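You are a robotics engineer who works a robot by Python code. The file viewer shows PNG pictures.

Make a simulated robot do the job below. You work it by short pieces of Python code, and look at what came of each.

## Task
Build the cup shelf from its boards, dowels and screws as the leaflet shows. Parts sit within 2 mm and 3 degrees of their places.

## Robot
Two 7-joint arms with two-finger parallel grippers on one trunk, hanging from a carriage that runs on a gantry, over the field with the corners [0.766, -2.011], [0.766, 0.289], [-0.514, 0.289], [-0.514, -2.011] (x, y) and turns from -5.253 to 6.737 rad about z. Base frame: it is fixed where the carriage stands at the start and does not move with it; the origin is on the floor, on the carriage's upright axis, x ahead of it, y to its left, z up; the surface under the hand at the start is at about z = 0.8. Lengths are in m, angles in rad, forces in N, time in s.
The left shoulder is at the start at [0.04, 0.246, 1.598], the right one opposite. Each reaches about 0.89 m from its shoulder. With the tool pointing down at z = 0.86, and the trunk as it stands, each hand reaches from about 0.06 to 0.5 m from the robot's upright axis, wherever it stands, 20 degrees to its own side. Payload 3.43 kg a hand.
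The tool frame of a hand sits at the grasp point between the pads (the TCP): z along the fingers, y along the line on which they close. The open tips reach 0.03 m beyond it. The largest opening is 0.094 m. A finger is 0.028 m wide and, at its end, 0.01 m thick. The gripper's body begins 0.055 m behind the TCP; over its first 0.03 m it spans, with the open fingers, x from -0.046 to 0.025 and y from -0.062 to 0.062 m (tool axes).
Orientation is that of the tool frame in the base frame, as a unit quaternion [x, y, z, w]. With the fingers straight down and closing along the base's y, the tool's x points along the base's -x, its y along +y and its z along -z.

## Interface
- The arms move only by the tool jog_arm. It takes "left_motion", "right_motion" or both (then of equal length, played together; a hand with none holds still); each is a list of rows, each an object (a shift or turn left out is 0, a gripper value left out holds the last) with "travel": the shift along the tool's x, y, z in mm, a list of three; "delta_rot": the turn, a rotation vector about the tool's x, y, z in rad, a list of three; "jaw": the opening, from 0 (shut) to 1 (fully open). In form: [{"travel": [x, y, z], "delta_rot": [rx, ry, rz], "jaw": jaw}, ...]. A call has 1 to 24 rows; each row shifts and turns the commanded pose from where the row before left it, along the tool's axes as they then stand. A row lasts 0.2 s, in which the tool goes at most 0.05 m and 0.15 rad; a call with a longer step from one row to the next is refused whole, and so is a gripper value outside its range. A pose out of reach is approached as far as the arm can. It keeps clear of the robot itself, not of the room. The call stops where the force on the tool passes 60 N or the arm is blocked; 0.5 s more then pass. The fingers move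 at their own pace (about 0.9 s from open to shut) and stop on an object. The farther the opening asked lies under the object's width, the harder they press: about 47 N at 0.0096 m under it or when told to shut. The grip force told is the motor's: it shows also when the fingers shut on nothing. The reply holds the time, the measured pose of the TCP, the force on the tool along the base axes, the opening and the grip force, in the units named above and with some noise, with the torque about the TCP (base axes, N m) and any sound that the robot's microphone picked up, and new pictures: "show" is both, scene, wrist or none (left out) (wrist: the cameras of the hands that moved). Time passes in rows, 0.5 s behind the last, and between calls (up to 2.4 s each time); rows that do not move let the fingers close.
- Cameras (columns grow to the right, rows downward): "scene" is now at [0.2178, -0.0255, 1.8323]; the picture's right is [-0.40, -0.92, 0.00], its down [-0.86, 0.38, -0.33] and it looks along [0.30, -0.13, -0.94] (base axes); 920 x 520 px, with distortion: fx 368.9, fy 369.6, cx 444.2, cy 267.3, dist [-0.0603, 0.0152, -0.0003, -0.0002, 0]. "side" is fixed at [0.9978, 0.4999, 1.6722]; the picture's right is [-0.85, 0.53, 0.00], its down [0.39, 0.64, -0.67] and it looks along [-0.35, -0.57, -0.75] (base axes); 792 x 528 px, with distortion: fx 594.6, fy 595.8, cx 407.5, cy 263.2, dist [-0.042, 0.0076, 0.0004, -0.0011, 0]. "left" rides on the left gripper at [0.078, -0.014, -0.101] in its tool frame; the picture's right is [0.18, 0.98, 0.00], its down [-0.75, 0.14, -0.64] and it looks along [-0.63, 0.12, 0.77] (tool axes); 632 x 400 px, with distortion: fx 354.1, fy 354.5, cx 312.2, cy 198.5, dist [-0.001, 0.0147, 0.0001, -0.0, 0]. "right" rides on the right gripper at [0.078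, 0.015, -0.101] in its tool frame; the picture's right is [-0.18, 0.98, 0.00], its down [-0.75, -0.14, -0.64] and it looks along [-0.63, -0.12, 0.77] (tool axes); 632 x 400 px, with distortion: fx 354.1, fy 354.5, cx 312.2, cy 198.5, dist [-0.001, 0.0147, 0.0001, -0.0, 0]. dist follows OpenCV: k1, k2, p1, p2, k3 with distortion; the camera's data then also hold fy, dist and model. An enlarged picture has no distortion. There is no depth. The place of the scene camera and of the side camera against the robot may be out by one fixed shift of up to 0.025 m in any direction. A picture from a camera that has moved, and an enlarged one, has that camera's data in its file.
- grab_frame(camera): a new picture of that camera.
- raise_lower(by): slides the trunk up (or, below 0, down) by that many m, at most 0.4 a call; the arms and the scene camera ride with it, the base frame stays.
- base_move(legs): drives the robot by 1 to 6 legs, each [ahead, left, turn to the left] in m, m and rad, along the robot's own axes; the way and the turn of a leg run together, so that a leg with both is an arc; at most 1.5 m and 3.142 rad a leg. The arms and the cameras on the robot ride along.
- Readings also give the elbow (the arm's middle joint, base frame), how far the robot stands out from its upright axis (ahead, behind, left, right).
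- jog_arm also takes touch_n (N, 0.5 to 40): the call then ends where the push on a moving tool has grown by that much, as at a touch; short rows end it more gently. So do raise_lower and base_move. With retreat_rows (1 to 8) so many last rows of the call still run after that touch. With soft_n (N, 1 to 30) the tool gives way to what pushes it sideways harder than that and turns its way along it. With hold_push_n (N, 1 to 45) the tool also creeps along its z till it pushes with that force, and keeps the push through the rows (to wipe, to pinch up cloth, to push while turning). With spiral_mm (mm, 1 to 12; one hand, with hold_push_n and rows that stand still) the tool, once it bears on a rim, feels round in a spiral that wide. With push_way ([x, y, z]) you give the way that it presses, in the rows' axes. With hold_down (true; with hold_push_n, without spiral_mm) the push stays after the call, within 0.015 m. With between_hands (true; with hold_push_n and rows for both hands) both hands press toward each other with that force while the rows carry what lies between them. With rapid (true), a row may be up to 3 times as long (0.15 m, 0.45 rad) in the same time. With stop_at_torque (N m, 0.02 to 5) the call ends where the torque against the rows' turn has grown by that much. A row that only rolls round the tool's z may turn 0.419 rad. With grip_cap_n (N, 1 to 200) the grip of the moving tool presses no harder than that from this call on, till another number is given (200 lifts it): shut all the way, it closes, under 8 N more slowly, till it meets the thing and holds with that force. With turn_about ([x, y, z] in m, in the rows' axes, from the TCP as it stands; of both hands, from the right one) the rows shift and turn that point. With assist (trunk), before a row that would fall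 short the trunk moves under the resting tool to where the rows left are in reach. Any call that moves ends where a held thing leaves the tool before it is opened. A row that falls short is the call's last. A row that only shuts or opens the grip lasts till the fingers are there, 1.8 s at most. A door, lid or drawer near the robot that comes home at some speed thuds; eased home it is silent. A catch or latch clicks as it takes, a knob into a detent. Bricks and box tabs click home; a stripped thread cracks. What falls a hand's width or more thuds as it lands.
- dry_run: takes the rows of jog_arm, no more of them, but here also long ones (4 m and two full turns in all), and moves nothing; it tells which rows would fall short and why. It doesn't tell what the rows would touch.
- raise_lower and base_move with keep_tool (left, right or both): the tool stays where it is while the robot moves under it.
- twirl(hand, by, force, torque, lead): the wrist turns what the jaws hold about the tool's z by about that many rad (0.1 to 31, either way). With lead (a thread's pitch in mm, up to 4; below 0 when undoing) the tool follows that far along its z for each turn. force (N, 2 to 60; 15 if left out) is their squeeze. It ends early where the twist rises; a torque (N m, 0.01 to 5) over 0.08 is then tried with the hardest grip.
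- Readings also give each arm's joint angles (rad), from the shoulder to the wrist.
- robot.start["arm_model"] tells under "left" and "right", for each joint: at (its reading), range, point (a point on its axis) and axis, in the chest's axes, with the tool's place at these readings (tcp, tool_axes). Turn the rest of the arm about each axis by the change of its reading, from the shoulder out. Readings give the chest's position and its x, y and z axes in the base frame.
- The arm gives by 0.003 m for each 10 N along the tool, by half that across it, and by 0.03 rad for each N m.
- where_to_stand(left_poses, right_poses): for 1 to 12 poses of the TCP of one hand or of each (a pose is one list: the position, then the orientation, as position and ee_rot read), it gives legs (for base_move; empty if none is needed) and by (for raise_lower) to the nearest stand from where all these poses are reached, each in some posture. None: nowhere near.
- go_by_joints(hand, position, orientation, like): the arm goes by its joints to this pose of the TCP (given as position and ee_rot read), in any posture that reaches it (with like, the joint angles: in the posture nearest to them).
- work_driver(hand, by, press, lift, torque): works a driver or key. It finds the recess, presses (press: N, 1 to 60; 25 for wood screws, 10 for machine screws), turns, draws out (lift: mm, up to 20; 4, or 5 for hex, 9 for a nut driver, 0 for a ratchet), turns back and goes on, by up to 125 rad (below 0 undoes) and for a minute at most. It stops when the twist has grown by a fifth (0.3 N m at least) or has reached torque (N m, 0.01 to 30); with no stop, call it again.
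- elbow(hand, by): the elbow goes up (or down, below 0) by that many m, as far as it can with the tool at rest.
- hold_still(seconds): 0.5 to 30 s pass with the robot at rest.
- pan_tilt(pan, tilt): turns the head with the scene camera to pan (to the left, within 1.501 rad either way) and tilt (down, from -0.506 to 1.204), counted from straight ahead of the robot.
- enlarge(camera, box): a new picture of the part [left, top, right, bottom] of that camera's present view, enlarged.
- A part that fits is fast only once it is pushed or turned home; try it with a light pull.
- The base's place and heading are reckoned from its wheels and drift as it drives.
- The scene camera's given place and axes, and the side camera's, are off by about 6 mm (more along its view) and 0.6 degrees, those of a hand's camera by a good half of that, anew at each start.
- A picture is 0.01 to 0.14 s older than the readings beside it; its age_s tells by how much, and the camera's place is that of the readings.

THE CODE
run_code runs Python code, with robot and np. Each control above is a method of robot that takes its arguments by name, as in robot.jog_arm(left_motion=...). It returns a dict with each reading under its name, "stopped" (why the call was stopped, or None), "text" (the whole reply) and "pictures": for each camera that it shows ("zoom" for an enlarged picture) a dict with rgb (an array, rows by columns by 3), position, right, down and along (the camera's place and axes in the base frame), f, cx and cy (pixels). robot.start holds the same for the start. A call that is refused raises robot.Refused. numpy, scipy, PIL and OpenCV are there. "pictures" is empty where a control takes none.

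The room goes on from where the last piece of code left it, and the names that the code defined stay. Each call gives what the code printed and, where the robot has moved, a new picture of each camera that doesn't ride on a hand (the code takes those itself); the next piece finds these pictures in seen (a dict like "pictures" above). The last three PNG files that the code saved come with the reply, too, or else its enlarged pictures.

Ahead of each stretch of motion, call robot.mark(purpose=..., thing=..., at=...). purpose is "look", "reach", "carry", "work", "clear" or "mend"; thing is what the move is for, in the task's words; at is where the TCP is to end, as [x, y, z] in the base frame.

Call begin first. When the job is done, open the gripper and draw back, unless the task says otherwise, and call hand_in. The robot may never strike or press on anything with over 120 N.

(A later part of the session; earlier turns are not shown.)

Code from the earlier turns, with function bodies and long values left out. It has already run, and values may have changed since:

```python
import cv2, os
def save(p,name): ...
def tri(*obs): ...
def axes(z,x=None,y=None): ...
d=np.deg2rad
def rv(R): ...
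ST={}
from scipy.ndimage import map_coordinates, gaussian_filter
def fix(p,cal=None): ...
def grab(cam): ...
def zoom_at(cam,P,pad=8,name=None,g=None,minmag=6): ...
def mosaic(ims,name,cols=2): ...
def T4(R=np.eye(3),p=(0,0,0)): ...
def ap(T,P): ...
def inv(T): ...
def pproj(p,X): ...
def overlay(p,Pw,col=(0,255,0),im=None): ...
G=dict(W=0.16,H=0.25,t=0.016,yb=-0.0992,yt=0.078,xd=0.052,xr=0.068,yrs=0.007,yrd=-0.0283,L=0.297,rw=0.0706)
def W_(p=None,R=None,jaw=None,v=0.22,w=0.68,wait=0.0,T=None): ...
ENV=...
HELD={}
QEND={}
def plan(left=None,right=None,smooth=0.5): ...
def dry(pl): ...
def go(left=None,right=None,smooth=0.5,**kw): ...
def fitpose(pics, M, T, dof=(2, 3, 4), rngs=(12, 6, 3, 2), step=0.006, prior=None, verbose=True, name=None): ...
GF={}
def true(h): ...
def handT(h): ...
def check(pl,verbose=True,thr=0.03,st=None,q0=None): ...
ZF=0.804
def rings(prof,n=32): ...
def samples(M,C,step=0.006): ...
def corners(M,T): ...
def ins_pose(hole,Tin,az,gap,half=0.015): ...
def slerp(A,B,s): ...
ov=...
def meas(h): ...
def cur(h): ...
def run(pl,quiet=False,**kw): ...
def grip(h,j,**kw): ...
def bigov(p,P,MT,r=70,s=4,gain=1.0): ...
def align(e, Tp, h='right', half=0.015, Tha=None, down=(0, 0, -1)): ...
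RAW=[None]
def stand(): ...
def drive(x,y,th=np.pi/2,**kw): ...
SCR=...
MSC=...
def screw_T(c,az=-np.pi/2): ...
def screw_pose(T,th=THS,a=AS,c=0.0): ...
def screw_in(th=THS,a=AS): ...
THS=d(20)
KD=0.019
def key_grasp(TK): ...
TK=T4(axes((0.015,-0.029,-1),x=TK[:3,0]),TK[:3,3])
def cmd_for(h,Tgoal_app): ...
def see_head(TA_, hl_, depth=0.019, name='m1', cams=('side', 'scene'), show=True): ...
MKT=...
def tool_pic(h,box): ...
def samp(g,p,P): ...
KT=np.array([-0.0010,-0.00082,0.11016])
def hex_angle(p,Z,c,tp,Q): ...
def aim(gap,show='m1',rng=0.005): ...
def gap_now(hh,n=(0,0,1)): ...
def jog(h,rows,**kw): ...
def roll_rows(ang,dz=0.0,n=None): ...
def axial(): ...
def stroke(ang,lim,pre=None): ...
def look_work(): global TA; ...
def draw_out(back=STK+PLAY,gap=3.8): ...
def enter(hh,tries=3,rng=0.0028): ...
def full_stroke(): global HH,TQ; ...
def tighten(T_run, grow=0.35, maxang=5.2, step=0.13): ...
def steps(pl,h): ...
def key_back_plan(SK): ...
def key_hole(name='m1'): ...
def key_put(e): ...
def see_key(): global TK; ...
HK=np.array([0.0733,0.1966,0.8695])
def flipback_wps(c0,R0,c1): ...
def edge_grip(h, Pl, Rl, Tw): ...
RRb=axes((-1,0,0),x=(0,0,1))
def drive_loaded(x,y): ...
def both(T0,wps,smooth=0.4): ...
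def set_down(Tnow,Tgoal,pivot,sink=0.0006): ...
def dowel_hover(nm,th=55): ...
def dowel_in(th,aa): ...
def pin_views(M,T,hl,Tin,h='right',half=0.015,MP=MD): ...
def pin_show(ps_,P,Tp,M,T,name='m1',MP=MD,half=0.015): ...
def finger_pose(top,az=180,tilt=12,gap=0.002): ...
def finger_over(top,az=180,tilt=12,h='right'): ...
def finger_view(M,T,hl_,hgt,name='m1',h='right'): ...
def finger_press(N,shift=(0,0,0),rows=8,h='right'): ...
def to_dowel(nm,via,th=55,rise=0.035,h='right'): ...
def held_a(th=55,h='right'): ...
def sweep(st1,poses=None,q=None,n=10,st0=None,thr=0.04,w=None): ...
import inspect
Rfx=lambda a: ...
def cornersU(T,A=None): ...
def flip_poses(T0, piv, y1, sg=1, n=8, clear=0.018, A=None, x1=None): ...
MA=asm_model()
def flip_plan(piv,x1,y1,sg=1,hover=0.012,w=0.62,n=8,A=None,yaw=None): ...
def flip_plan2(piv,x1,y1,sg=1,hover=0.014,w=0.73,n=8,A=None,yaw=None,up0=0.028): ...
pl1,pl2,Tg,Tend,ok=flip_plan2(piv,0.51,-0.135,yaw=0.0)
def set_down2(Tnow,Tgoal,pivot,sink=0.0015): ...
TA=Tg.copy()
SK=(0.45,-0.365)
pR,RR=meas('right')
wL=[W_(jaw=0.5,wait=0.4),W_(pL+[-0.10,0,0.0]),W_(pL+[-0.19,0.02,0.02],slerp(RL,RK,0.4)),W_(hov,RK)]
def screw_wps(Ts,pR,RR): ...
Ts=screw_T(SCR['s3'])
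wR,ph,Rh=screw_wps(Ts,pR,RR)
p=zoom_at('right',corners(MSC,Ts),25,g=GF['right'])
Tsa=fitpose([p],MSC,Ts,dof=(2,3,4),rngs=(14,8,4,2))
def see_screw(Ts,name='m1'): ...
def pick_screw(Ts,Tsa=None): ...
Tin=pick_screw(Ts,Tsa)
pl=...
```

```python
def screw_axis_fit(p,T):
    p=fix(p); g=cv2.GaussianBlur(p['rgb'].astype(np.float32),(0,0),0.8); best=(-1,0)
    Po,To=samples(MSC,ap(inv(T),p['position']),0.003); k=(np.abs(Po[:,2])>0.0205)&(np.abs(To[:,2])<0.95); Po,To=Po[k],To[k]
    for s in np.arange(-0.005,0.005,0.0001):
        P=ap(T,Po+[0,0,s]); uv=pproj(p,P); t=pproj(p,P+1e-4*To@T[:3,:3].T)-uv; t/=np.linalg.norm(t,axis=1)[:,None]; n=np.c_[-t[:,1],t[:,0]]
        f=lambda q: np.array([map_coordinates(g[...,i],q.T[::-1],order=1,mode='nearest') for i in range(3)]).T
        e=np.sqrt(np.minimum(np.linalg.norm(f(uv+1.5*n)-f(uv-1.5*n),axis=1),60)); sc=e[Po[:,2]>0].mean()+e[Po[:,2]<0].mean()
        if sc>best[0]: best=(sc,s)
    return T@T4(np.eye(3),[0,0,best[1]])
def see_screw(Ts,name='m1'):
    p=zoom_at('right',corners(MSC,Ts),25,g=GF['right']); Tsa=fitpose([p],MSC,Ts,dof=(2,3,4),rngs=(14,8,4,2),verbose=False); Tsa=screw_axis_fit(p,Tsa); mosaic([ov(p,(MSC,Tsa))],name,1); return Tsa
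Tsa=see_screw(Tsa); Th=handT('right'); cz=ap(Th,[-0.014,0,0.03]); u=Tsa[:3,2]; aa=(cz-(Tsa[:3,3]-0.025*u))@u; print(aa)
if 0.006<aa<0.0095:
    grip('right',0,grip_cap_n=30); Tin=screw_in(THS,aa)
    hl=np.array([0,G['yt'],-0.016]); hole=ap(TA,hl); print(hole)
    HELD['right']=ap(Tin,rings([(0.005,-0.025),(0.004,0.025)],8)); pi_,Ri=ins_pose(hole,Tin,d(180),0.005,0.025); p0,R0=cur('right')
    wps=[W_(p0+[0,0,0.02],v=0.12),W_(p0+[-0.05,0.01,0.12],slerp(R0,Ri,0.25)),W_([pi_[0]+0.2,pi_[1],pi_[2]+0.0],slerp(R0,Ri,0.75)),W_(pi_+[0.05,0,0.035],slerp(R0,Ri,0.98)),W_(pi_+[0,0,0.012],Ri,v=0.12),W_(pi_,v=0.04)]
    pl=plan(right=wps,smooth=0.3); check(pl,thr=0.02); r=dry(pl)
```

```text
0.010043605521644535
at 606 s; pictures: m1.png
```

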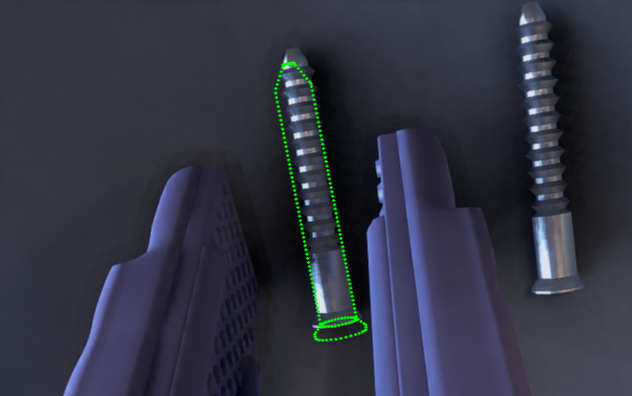

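```python
def screw_axis_fit(p,T):
    p=fix(p); g=cv2.GaussianBlur(p['rgb'].astype(np.float32),(0,0),0.8); S=np.arange(0.019,0.0325,0.0001); Y=np.arange(-0.0015,0.0016,0.0003)
    V=np.array([[np.array([map_coordinates(g[...,i],pproj(p,ap(T,np.c_[0*S,y+0*S,S])).T[::-1],order=1,mode='nearest') for i in range(3)]).mean(0)] for y in Y])[:,0].max(0)
    bg=np.median(V[-12:]); k=np.nonzero(V>bg+14)[0]
    return T@T4(np.eye(3),[0,0,S[k[-1]]-0.0253]) if len(k) else T
Tsa=see_screw(Tsa); Th=handT('right'); cz=ap(Th,[-0.014,0,0.03]); u=Tsa[:3,2]; aa=(cz-(Tsa[:3,3]-0.025*u))@u; print(aa)
if 0.006<aa<0.0095:
    grip('right',0,grip_cap_n=30); Tin=screw_in(THS,aa)
    hl=np.array([0,G['yt'],-0.016]); hole=ap(TA,hl); print(hole)
    HELD['right']=ap(Tin,rings([(0.005,-0.025),(0.004,0.025)],8)); pi_,Ri=ins_pose(hole,Tin,d(180),0.005,0.025); p0,R0=cur('right')
    wps=[W_(p0+[0,0,0.02],v=0.12),W_(p0+[-0.05,0.01,0.12],slerp(R0,Ri,0.25)),W_([pi_[0]+0.2,pi_[1],pi_[2]+0.0],slerp(R0,Ri,0.75)),W_(pi_+[0.05,0,0.035],slerp(R0,Ri,0.98)),W_(pi_+[0,0,0.012],Ri,v=0.12),W_(pi_,v=0.04)]
    pl=plan(right=wps,smooth=0.3); check(pl,thr=0.02); r=dry(pl)
```

```text
0.008400206844365606
right p [ 0.9378 -0.2464  0.8363] F [0.0, -0.3, 0.7] T [0.01, 0.0, -0.01] w 0.0057 gf 28 q [ 0.49  0.68 -1.04  0.87 -1.31 -0.42  1.58] | off mm [-0.1 -0.1 -0.2] mrad [-6.  6. -6.]
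   ['time: 607.6'] chest z 1.5018
[ 0.5111 -0.2234  1.1143]
right 22 rows, margin 0.12 (j5@1), short 0.000, q [ 0.21  0.78 -0.75  2.13 -0.8   0.03  0.59] elbow [ 1.   -0.42  1.26]
  near: ['right held-sideL 5mm@21', 'right held-trayR 7mm@0', 'right fing-trayR 7mm@0', 'right held-table 11mm@0', 'right fing-table 11mm@0']
dry: every row is in reach
at 608 s; pictures: scene, side, m1.png
```

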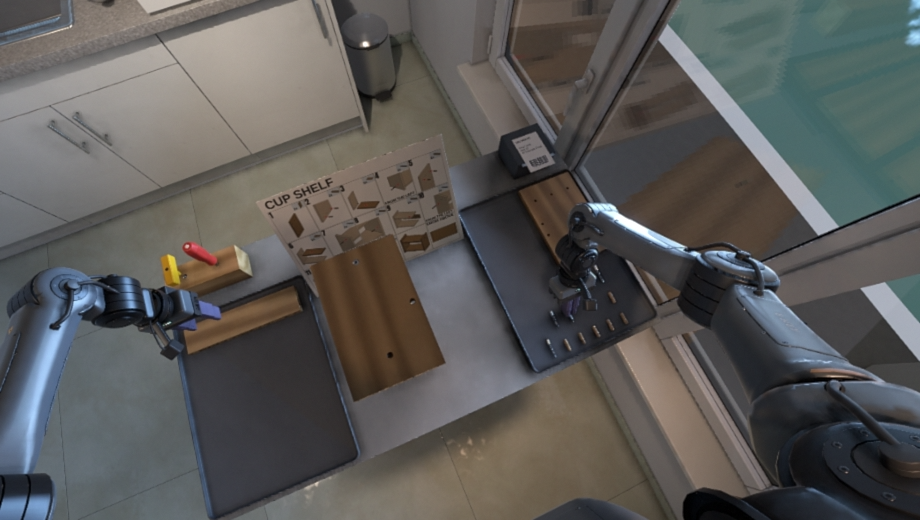

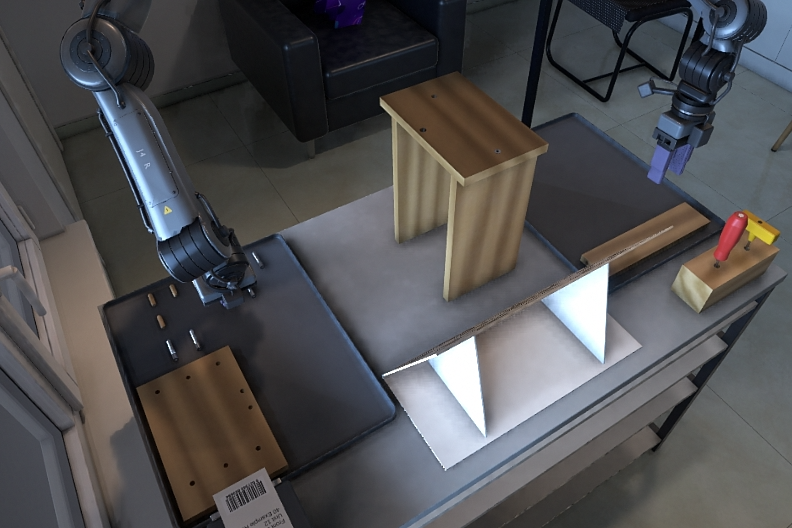

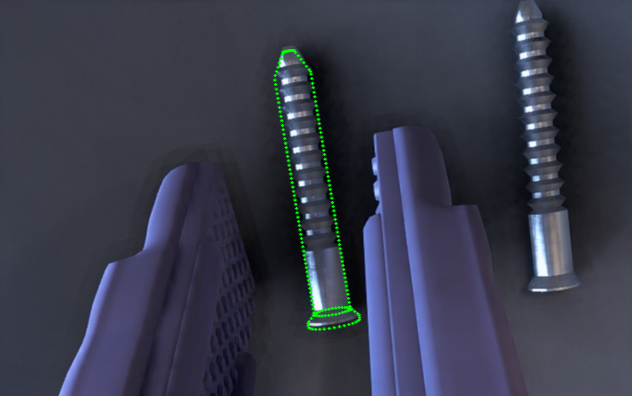

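```python
robot.mark(purpose='carry',thing='screw',at=[float(v) for v in pi_]); r=run(pl)
look_work()
Tha,ps_,P=pin_views(MA,TA,hl,Tin,half=0.025,MP=MSC); Tp=Tha@Tin; e=ap(TA,hl)-ap(Tp,[0,0,0.025]); print('hole - tip',np.round(1000*e,1),'by pose',np.round(1000*(ap(TA,hl)-ap(handT('right')@Tin,[0,0,0.025])),1))
pin_show(ps_,P,Tp,MA,TA,MP=MSC,half=0.025)
```

```text
right p [ 0.5379 -0.2221  1.1587] F [0.0, 0.5, 0.4] T [0.0, -0.02, 0.02] w 0.0057 gf 28 q [ 0.32  0.83 -0.9   2.12 -0.7   0.05  0.63] | off mm [-1.7  1.4 -0.3] mrad [-1.  3. -6.]
   ['time: 612.3'] chest z 1.502
hole - tip [ 2.9 -1.  -5. ] by pose [ 2.2 -1.4 -5.1]
at 612 s; pictures: scene, side, m1.png
```

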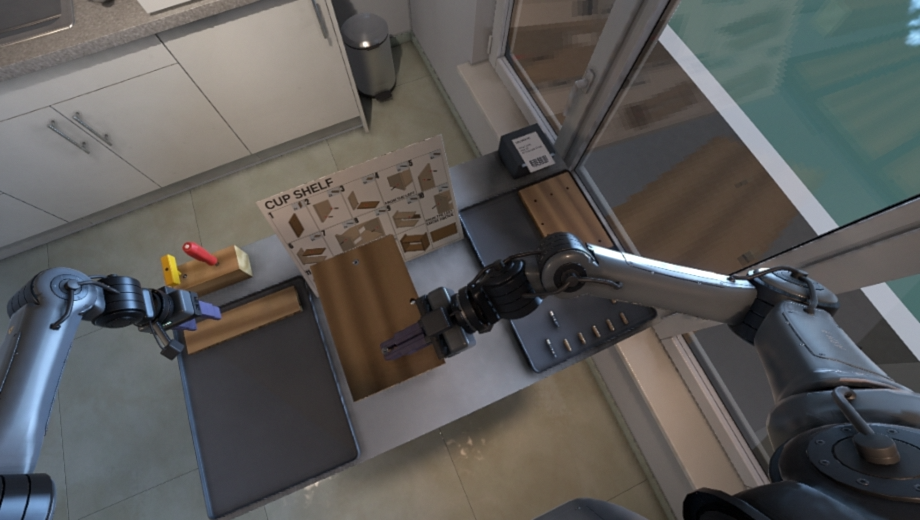

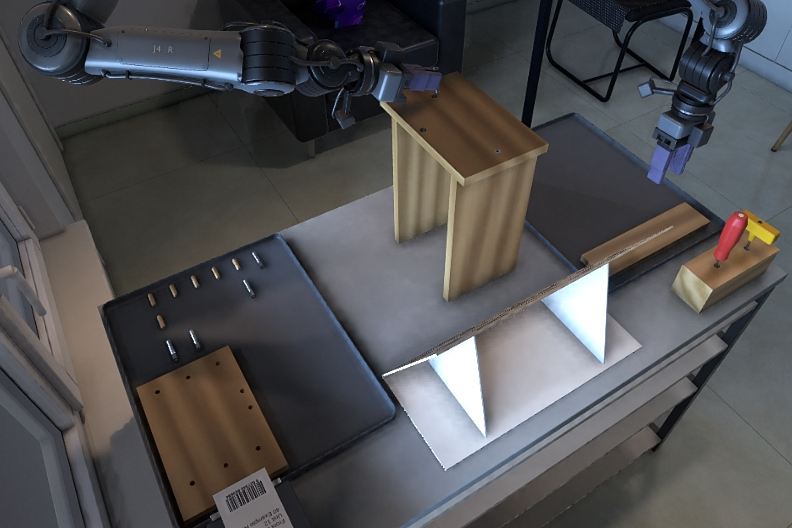

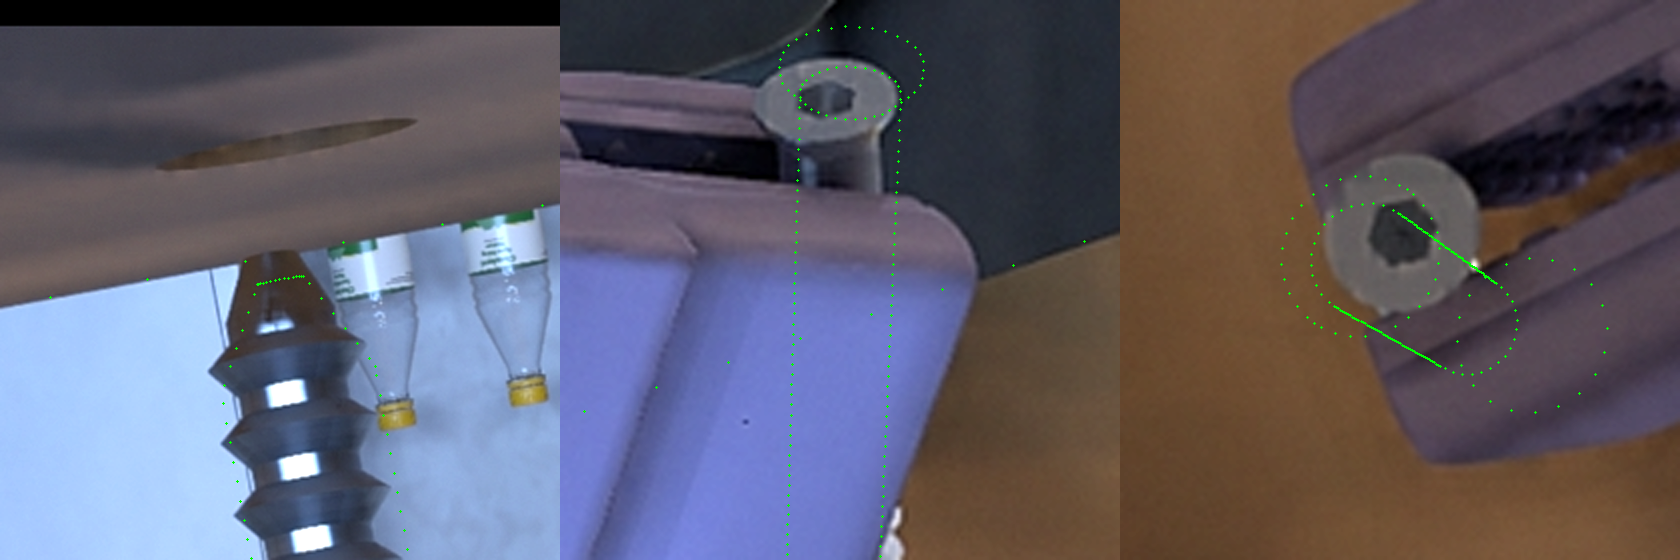

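```python
T2=T4(Tp[:3,:3],Tp[:3,3]+[0.0025,0.0006,-0.001]); tipw=ap(Tp,[0,0,0.02])
mosaic([bigov(ps_[1],[tipw],[(MSC,Tp),(MA,TA)],r=70,s=5,gain=1.6),bigov(ps_[1],[tipw],[(MSC,T2),(MA,TA)],r=70,s=5,gain=1.6),bigov(ps_[1],[tipw],[],r=70,s=5,gain=1.6)],'m1',3)
```

```text
at 612 s; pictures: none, as the robot has not moved
```

View /tmp/m1.png

```text
The path /tmp/m1.png does not exist. Please provide a valid path.
```

```python
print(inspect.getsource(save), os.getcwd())
mosaic([bigov(ps_[1],[tipw],[(MSC,Tp),(MA,TA)],r=70,s=4,gain=1.6),bigov(ps_[1],[tipw],[(MSC,T2),(MA,TA)],r=70,s=4,gain=1.6),bigov(ps_[1],[tipw],[],r=70,s=4,gain=1.6)],'m2',3)
```

```text
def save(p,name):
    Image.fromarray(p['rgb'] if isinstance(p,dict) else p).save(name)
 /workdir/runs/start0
at 612 s; pictures: m2.png
```

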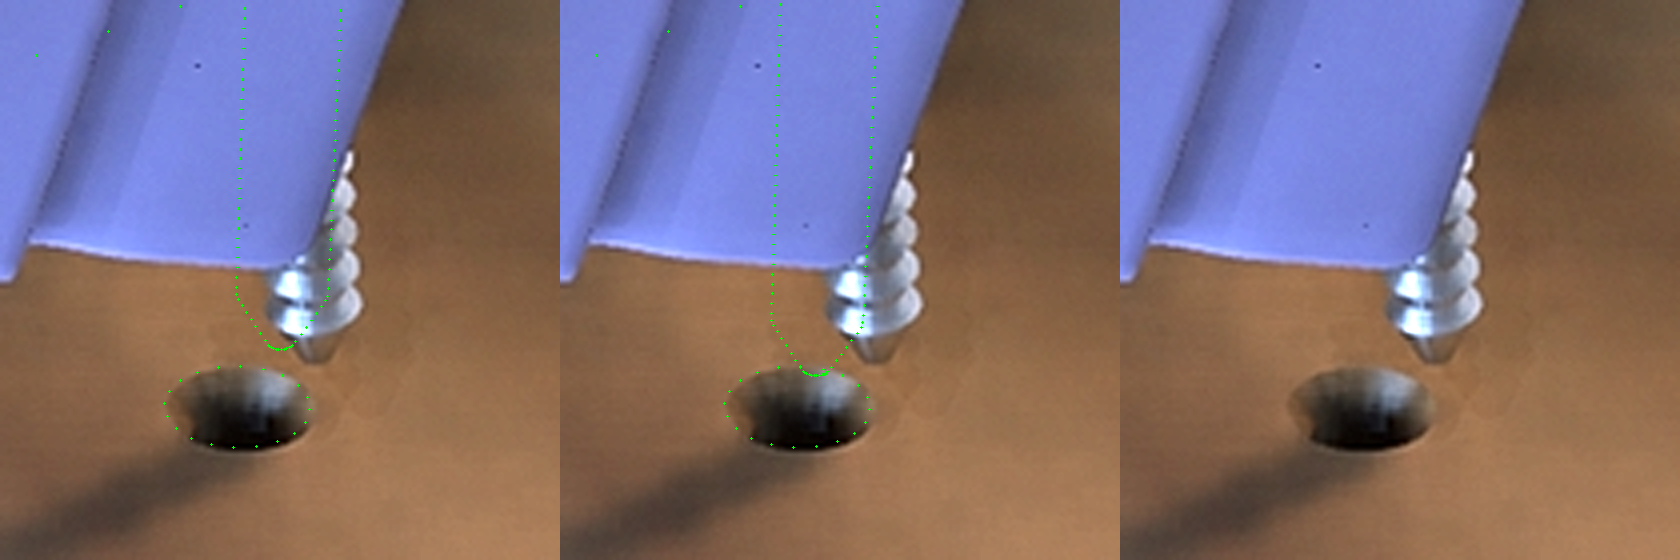

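```python
def uncrop(p,P,uv,r=70,s=4):
    p=fix(p); c=np.round(pproj(p,np.array(P,float).reshape(-1,3)).mean(0)).astype(int); return p,(np.array(uv,float)+0.5)/s-0.5-r+c
tipr,e1=tri(uncrop(ps_[0],ap(Tp,[0,0,0.025]),(270,251),140,2),uncrop(ps_[1],[tipw],(315,357)))
headr,e2=tri(uncrop(ps_[1],P,(828-560,99)),uncrop(ps_[2],P,(1402-1120,234)))
u=tipr-headr; print(tipr,e1,headr,e2,np.linalg.norm(u),np.rad2deg(u[:2]/np.linalg.norm(u)))
u/=np.linalg.norm(u); Tp2=T4(axes(u,x=Tp[:3,0]),tipr-0.025*u); e=ap(TA,hl)-tipr; print('hole - tip',np.round(1000*e,1))
mosaic([bigov(ps_[0],ap(Tp,[0,0,0.025]),[(MSC,Tp2),(MA,TA)],r=140,s=2,gain=1.3),bigov(ps_[1],[tipw],[(MSC,Tp2),(MA,TA)],gain=1.5),bigov(ps_[1],P,[(MSC,Tp2)],gain=1.5),bigov(ps_[2],P,[(MSC,Tp2)],gain=1.5)],'m1',4)
print(np.round(inv(Tha)@Tp2,4),np.round(Tin,4))
```

```text
[ 0.5058 -0.2217  1.1178] 0.00023951603165559153 [ 0.5109 -0.2218  1.1677] 0.000252546776402556 0.050113096970989986 [-5.8665  0.1089]
hole - tip [ 5.5 -1.7 -3.4]
[[ 0.0015 -0.4663  0.8846  0.0045]
 [ 1.     -0.     -0.0017 -0.0006]
 [ 0.0008  0.8846  0.4663  0.0326]
 [ 0.      0.      0.      1.    ]] [[ 0.     -0.3728  0.9279  0.003 ]
 [ 1.      0.      0.      0.    ]
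 [ 0.      0.9279  0.3728  0.0319]
 [ 0.      0.      0.      1.    ]]
at 612 s; pictures: none, as the robot has not moved
```

```python
Tin=inv(Tha)@Tp2; Tp=Tp2
p1,R1=align(e,Tp,'right',0.025); robot.mark(purpose='work',thing='screw',at=[float(v) for v in p1-[0,0,0.0135]])
r=go(right=[W_(p1+[0,0,0.002],R1,v=0.015,w=0.2),W_(wait=0.3),W_(p1-[0,0,0.0135],v=0.01)],smooth=0.1,touch_n=11)
look_work(); Tha,ps_,P=pin_views(MA,TA,hl,Tin,half=0.025,MP=MSC); Tp=Tha@Tin; print('hole - tip',np.round(1000*(ap(TA,hl)-ap(Tp,[0,0,0.025])),1))
pin_show(ps_,P,Tp,MA,TA,name='n1',MP=MSC,half=0.012)
```

```text
right p [ 0.5391 -0.2233  1.1449] F [-1.2, -0.5, 0.8] T [-0.01, 0.05, 0.01] w 0.0057 gf 28 q [ 0.36  0.82 -0.93  2.13 -0.76 -0.04  0.66] | off mm [-0.4  0.6  0.1] mrad [-3.  2.  3.]
   ['time: 615.5'] chest z 1.502
hole - tip [-1.3 -0.3 13. ]
at 616 s; pictures: scene, side, n1.png
```

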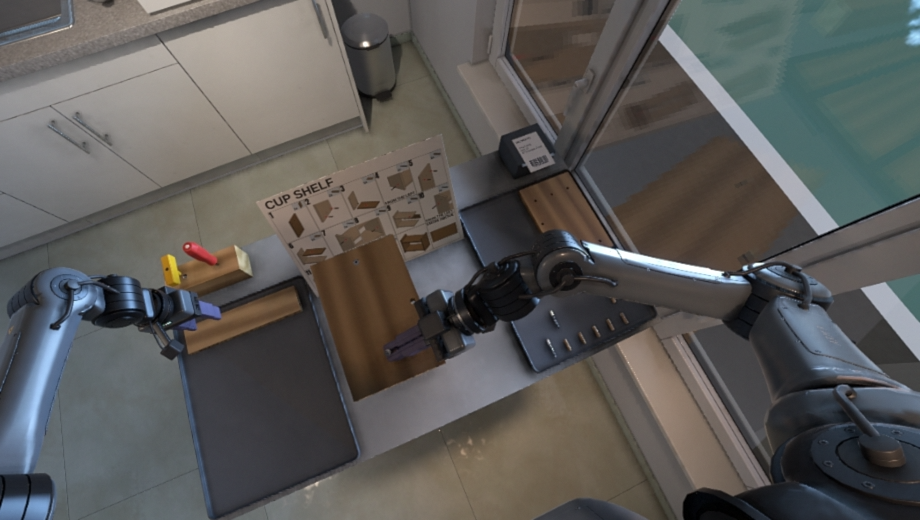

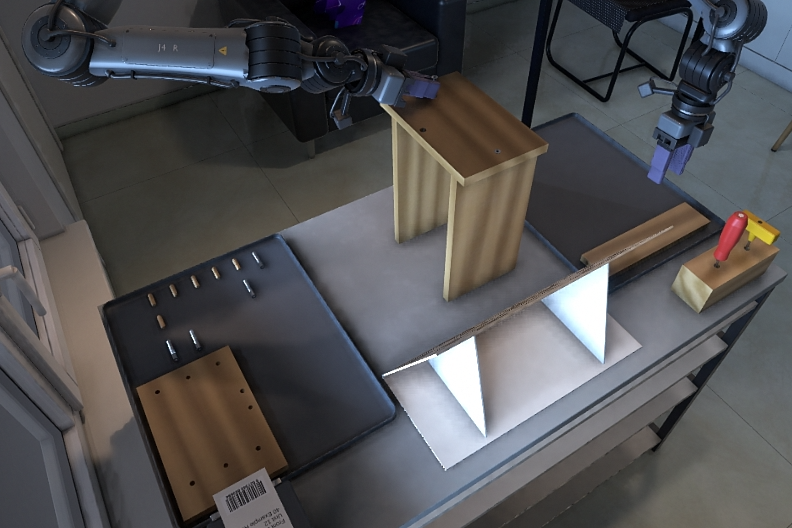

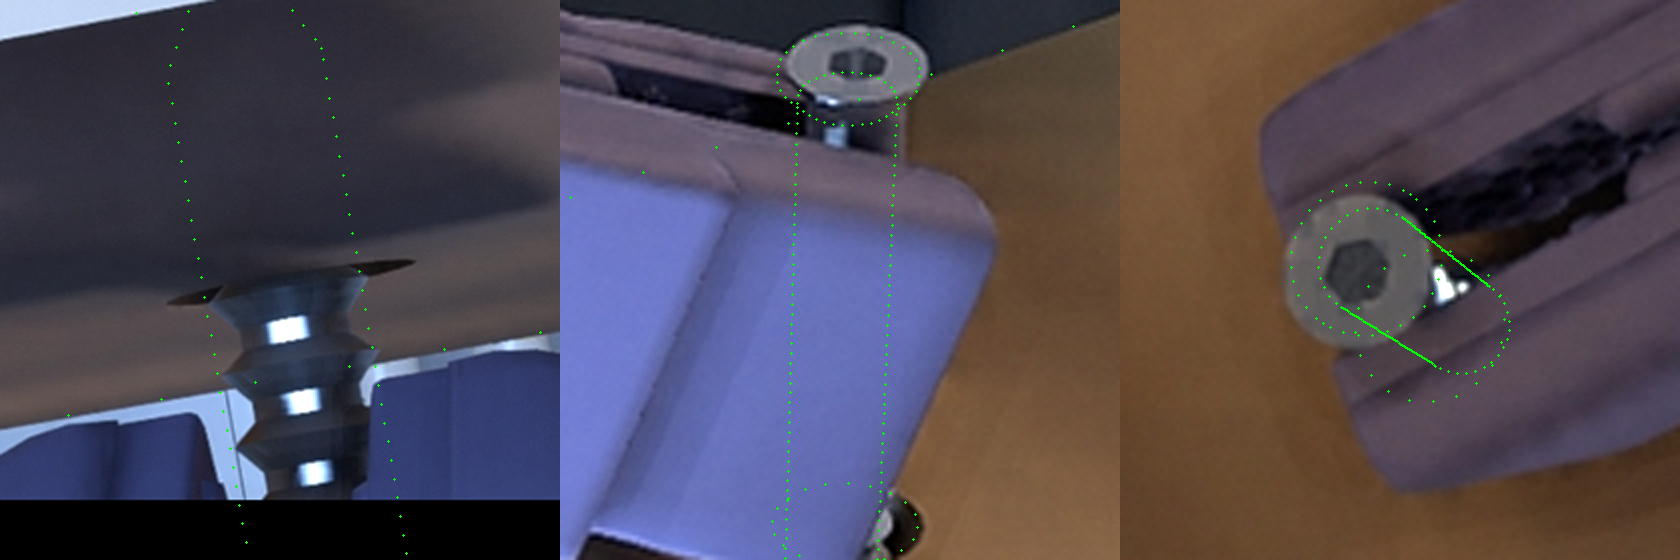

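```python
HELD.pop('right',None); p0,R0=cur('right'); Rpk=TA[:3,:3]@RRb; ppk=np.array([0.755,-0.245,1.0])
ENV['screw']=(T4(np.eye(3),ap(TA,hl)),np.array([-0.005,-0.005,0]),np.array([0.005,0.005,0.032]))
wR=[W_(jaw=0.25,wait=0.5),W_(p0-0.045*R0[:,2],v=0.12),W_([0.70,-0.235,1.135],slerp(R0,Rpk,0.5),jaw=0.45),W_(ppk,Rpk)]
pl=plan(right=wR,smooth=0.35); check(pl,thr=0.02); r=dry(pl); q_=dict(QEND)
SDv=(0.571,-0.683)
sweep([SK[0],SK[1],np.pi/2,1.50],poses={'right':(ppk,Rpk)},q=q_)
dS=np.array([SK[0]-stand()[0],SK[1]-stand()[1],0])
sweep([SDv[0],SDv[1],np.pi/2,1.50],poses={'right':(ppk+dS,Rpk),'left':(cur('left')[0]+dS+[0,0,0.07],cur('left')[1])},q=q_,st0=[SK[0],SK[1],np.pi/2,1.50])
print([l for l in RAW[0]['text'].split('\n') if l.startswith('stands')])
```

```text
right 13 rows, margin 0.33 (j4@4), short 0.000, q [ 0.25  0.92 -1.09  1.28 -0.76  1.16 -0.07] elbow [ 1.03 -0.42  1.29]
  near: ['right fing-sideL 4mm@0', 'right fing-screw 7mm@2']
dry: every row is in reach
  sweep: ['left fing-red 20mm@0.8', 'left fing-key 23mm@0.8']
  sweep: []
['stands out: [0.6, 0.094, 0.511, 0.556]']
at 616 s; pictures: scene, side
```

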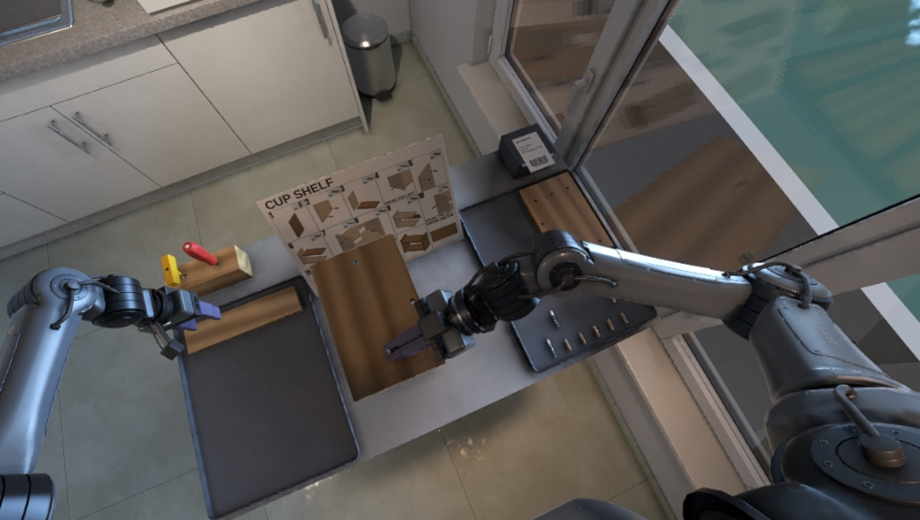

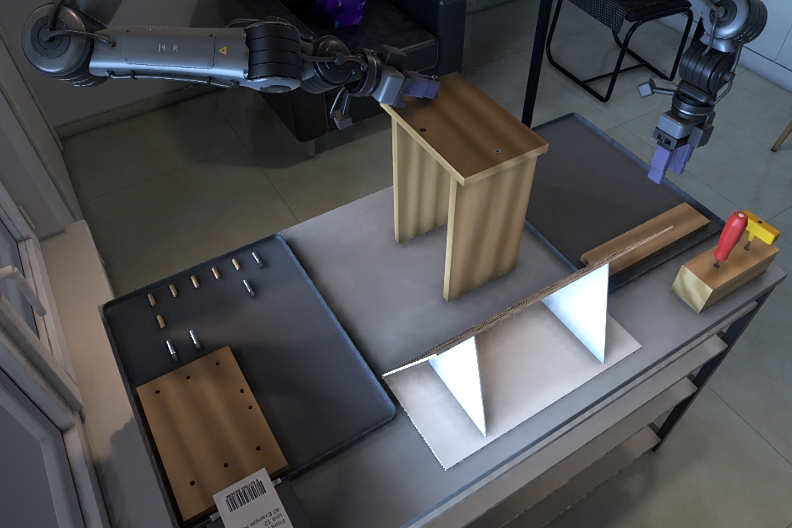

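```python
robot.mark(purpose='clear',thing='screw',at=[float(v) for v in ppk]); r=run(pl,grip_cap_n=200)
look_work(); HD=see_head(TA,hl,name='n1'); g=grab('right'); 
s=stand(); ring=lambda z,r_: np.array([[s[0]+r_*np.cos(a),s[1]+r_*np.sin(a),z] for a in np.linspace(0,2*np.pi,60)])
im=overlay(g,ring(1.17,0.1)); save(im,'n2.png')
```

```text
right p [ 0.7572 -0.2427  1.0018] F [-1.2, -0.4, -0.5] T [0.01, -0.01, -0.03] w 0.0427 gf 0 q [ 0.28  0.93 -1.14  1.29 -0.7   1.17 -0.02] | off mm [2.2 2.3 1.8] mrad [ 5. -2.  2.]
   ['time: 619.0'] chest z 1.502
head [ 0.5111 -0.2241  1.1448] err mm 0.15 from hole mm [ 0.  -0.6 30.5]
at 619 s; pictures: scene, side, n1.png, n2.png
```

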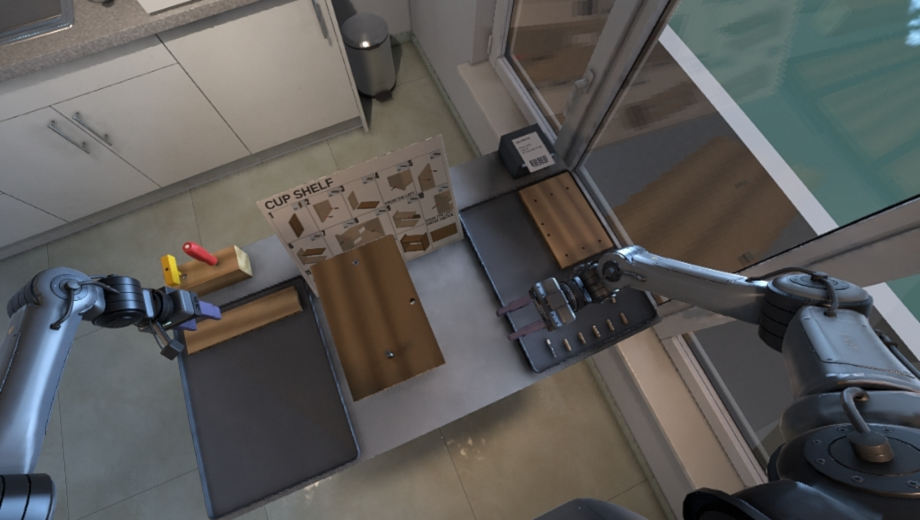

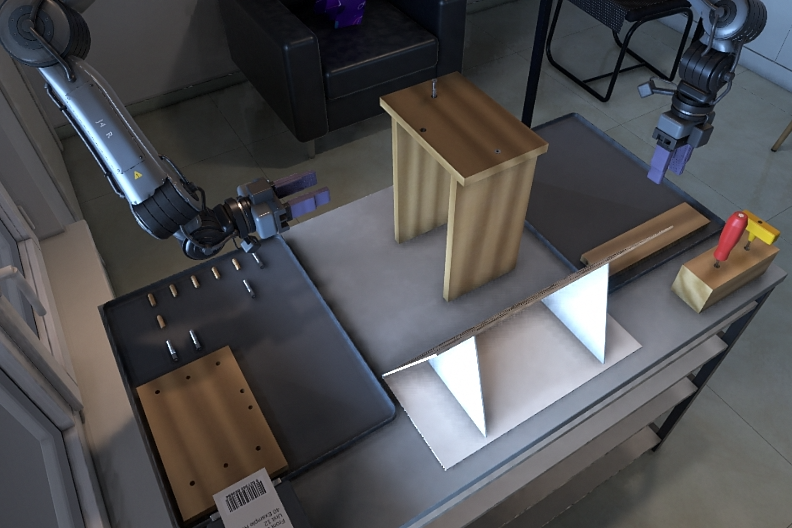

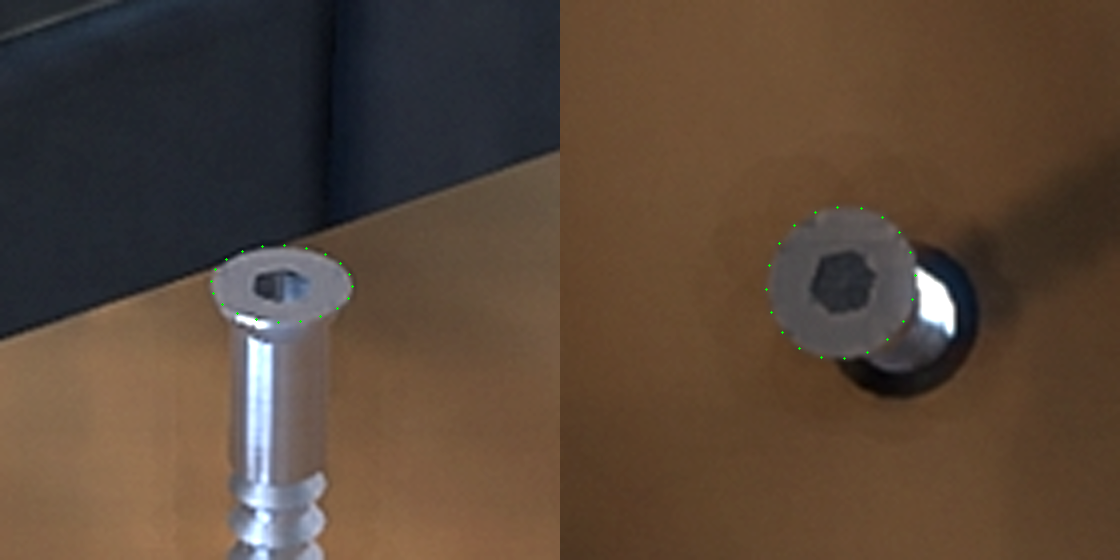

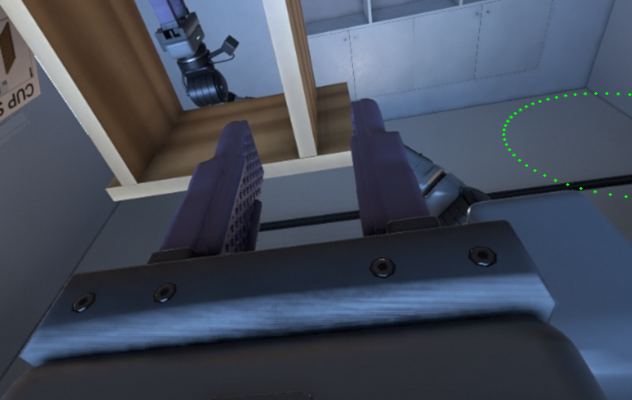

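```python
gK,RK=key_grasp(TK); robot.mark(purpose='reach',thing='hex key',at=[float(v) for v in gK])
r=drive(*SK); TK=see_key(); gK,RK=key_grasp(TK); print(gK,np.round(RK,3),meas('left')[0])
```

```text
left p [0.07   0.1943 0.9893] F [-0.4, 0.3, -0.3] T [-0.04, 0.03, -0.03] w 0.0473 gf 0 q [ 0.92  0.66 -1.08  0.85 -1.22 -0.34  1.57] | off mm [0. 0. 0.] mrad [0. 0. 0.]
right p [ 0.6796 -0.0738  1.0009] F [0.2, 0.8, -0.3] T [0.02, -0.02, 0.03] w 0.0427 gf 0 q [ 0.28  0.93 -1.14  1.29 -0.7   1.17 -0.02] | off mm [0. 0. 0.] mrad [0. 0. 0.]
   ['time: 620.8'] chest z 1.5019
   stand [ 0.4552 -0.3598  1.5672  1.5019]
   side 56 pts, median |e| 0.33 px
   scene 28 pts, median |e| 0.42 px
   left 76 pts, median |e| 0.25 px
  pose [0.0714 0.1935 0.9351] euler zyx deg [ -89.63    1.67 -174.1 ]
[0.0733 0.1941 0.9162] [[ 0.006 -0.995  0.103]
 [-1.    -0.003  0.03 ]
 [-0.029 -0.103 -0.994]] [0.07   0.1943 0.9893]
at 621 s; pictures: scene, side, m1.png
```

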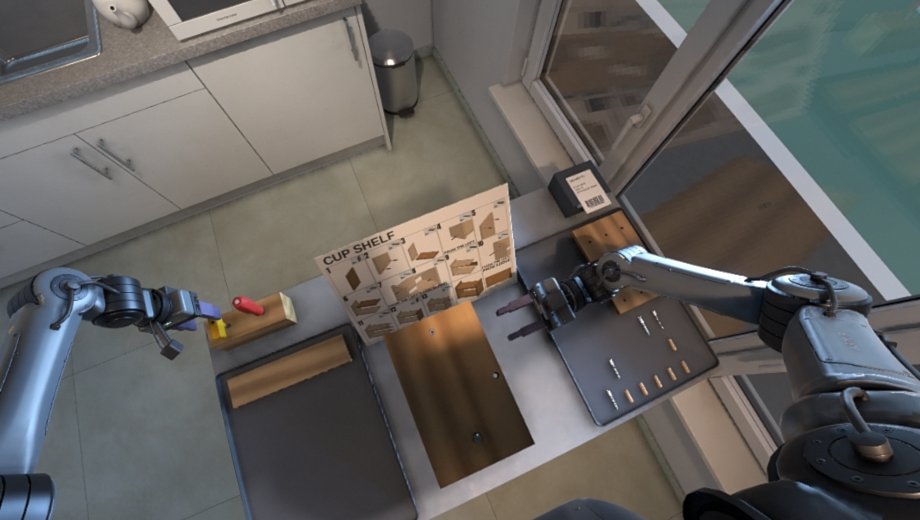

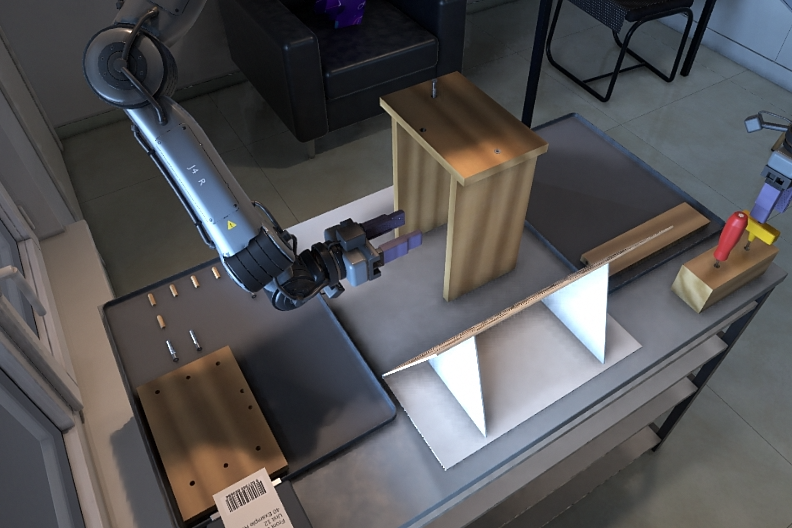

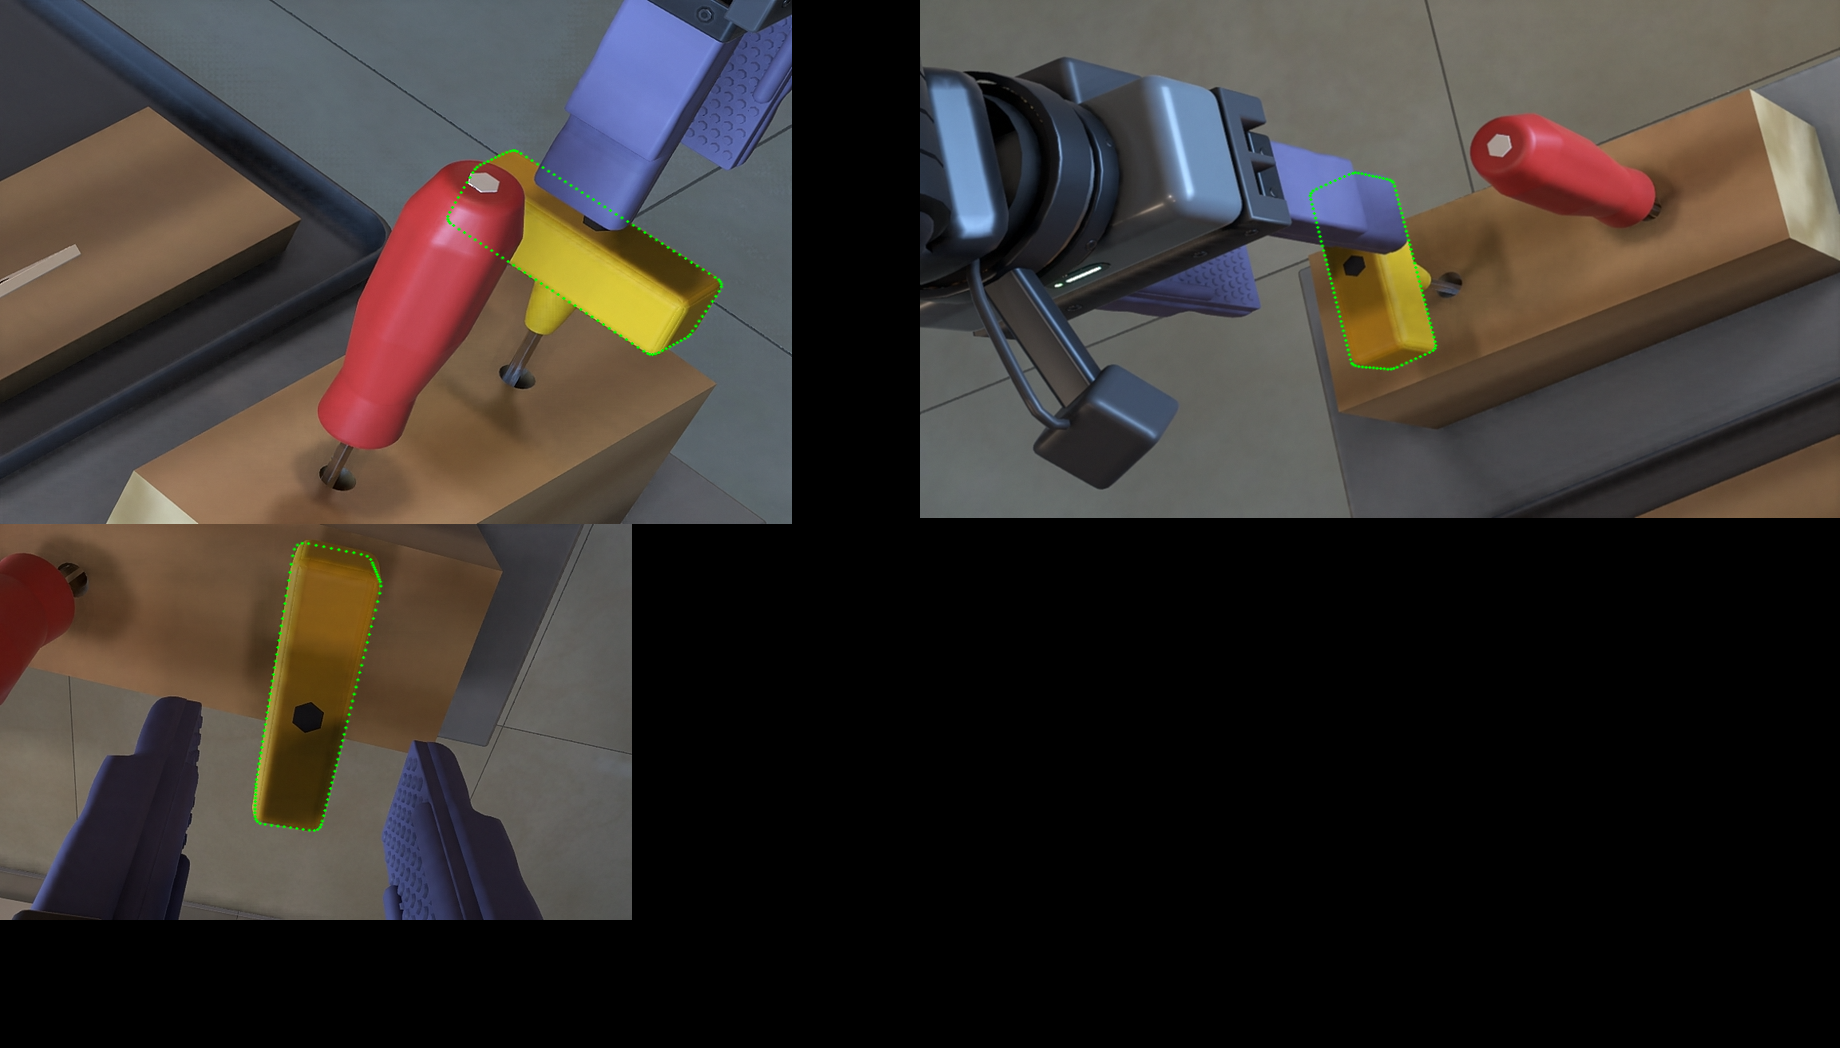

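```python
RK=axes([0.06,0.032,-1],x=RK[:,0]); gK=TK[:3,3]+KD*RK[:,2]; pc,Rc_=cmd_for('left',T4(RK,gK)); ENV.pop('key',None)
pl=plan(left=[W_(pc-0.045*Rc_[:,2],Rc_,v=0.12),W_(pc,v=0.08),W_(jaw=0,wait=0.7)],smooth=0.25); check(pl,thr=0.02); r=dry(pl)
if 'every row' in r['text']:
    r=run(pl,grip_cap_n=200)
    g=GF['left']; p=tool_pic('left',[200,20,420,160]); save(p,'n1.png')
    q=zoom_at('side',[HK,gK],10); mosaic([ov(q,(MKT,handT('left')@T4(np.eye(3),KT)))],'n2',1)
```

```text
left 9 rows, margin 0.27 (j5@0), short 0.000, q [ 0.88  0.48 -1.04  0.47 -1.06 -0.32  1.3 ] elbow [ 0.08 -0.07  1.31]
  near: ['left fing-stand 12mm@5', 'left body-red 14mm@5']
dry: every row is in reach
left p [0.0719 0.1949 0.917 ] F [-2.2, 1.5, -0.1] T [0.03, 0.18, 0.01] w 0.0258 gf 47 q [ 0.92  0.46 -1.14  0.44 -1.05 -0.25  1.35] | off mm [-0.6  0.7  0.7] mrad [3. 6. 2.]
   ['time: 622.7'] chest z 1.5018
at 623 s; pictures: scene, side, n1.png, n2.png
```

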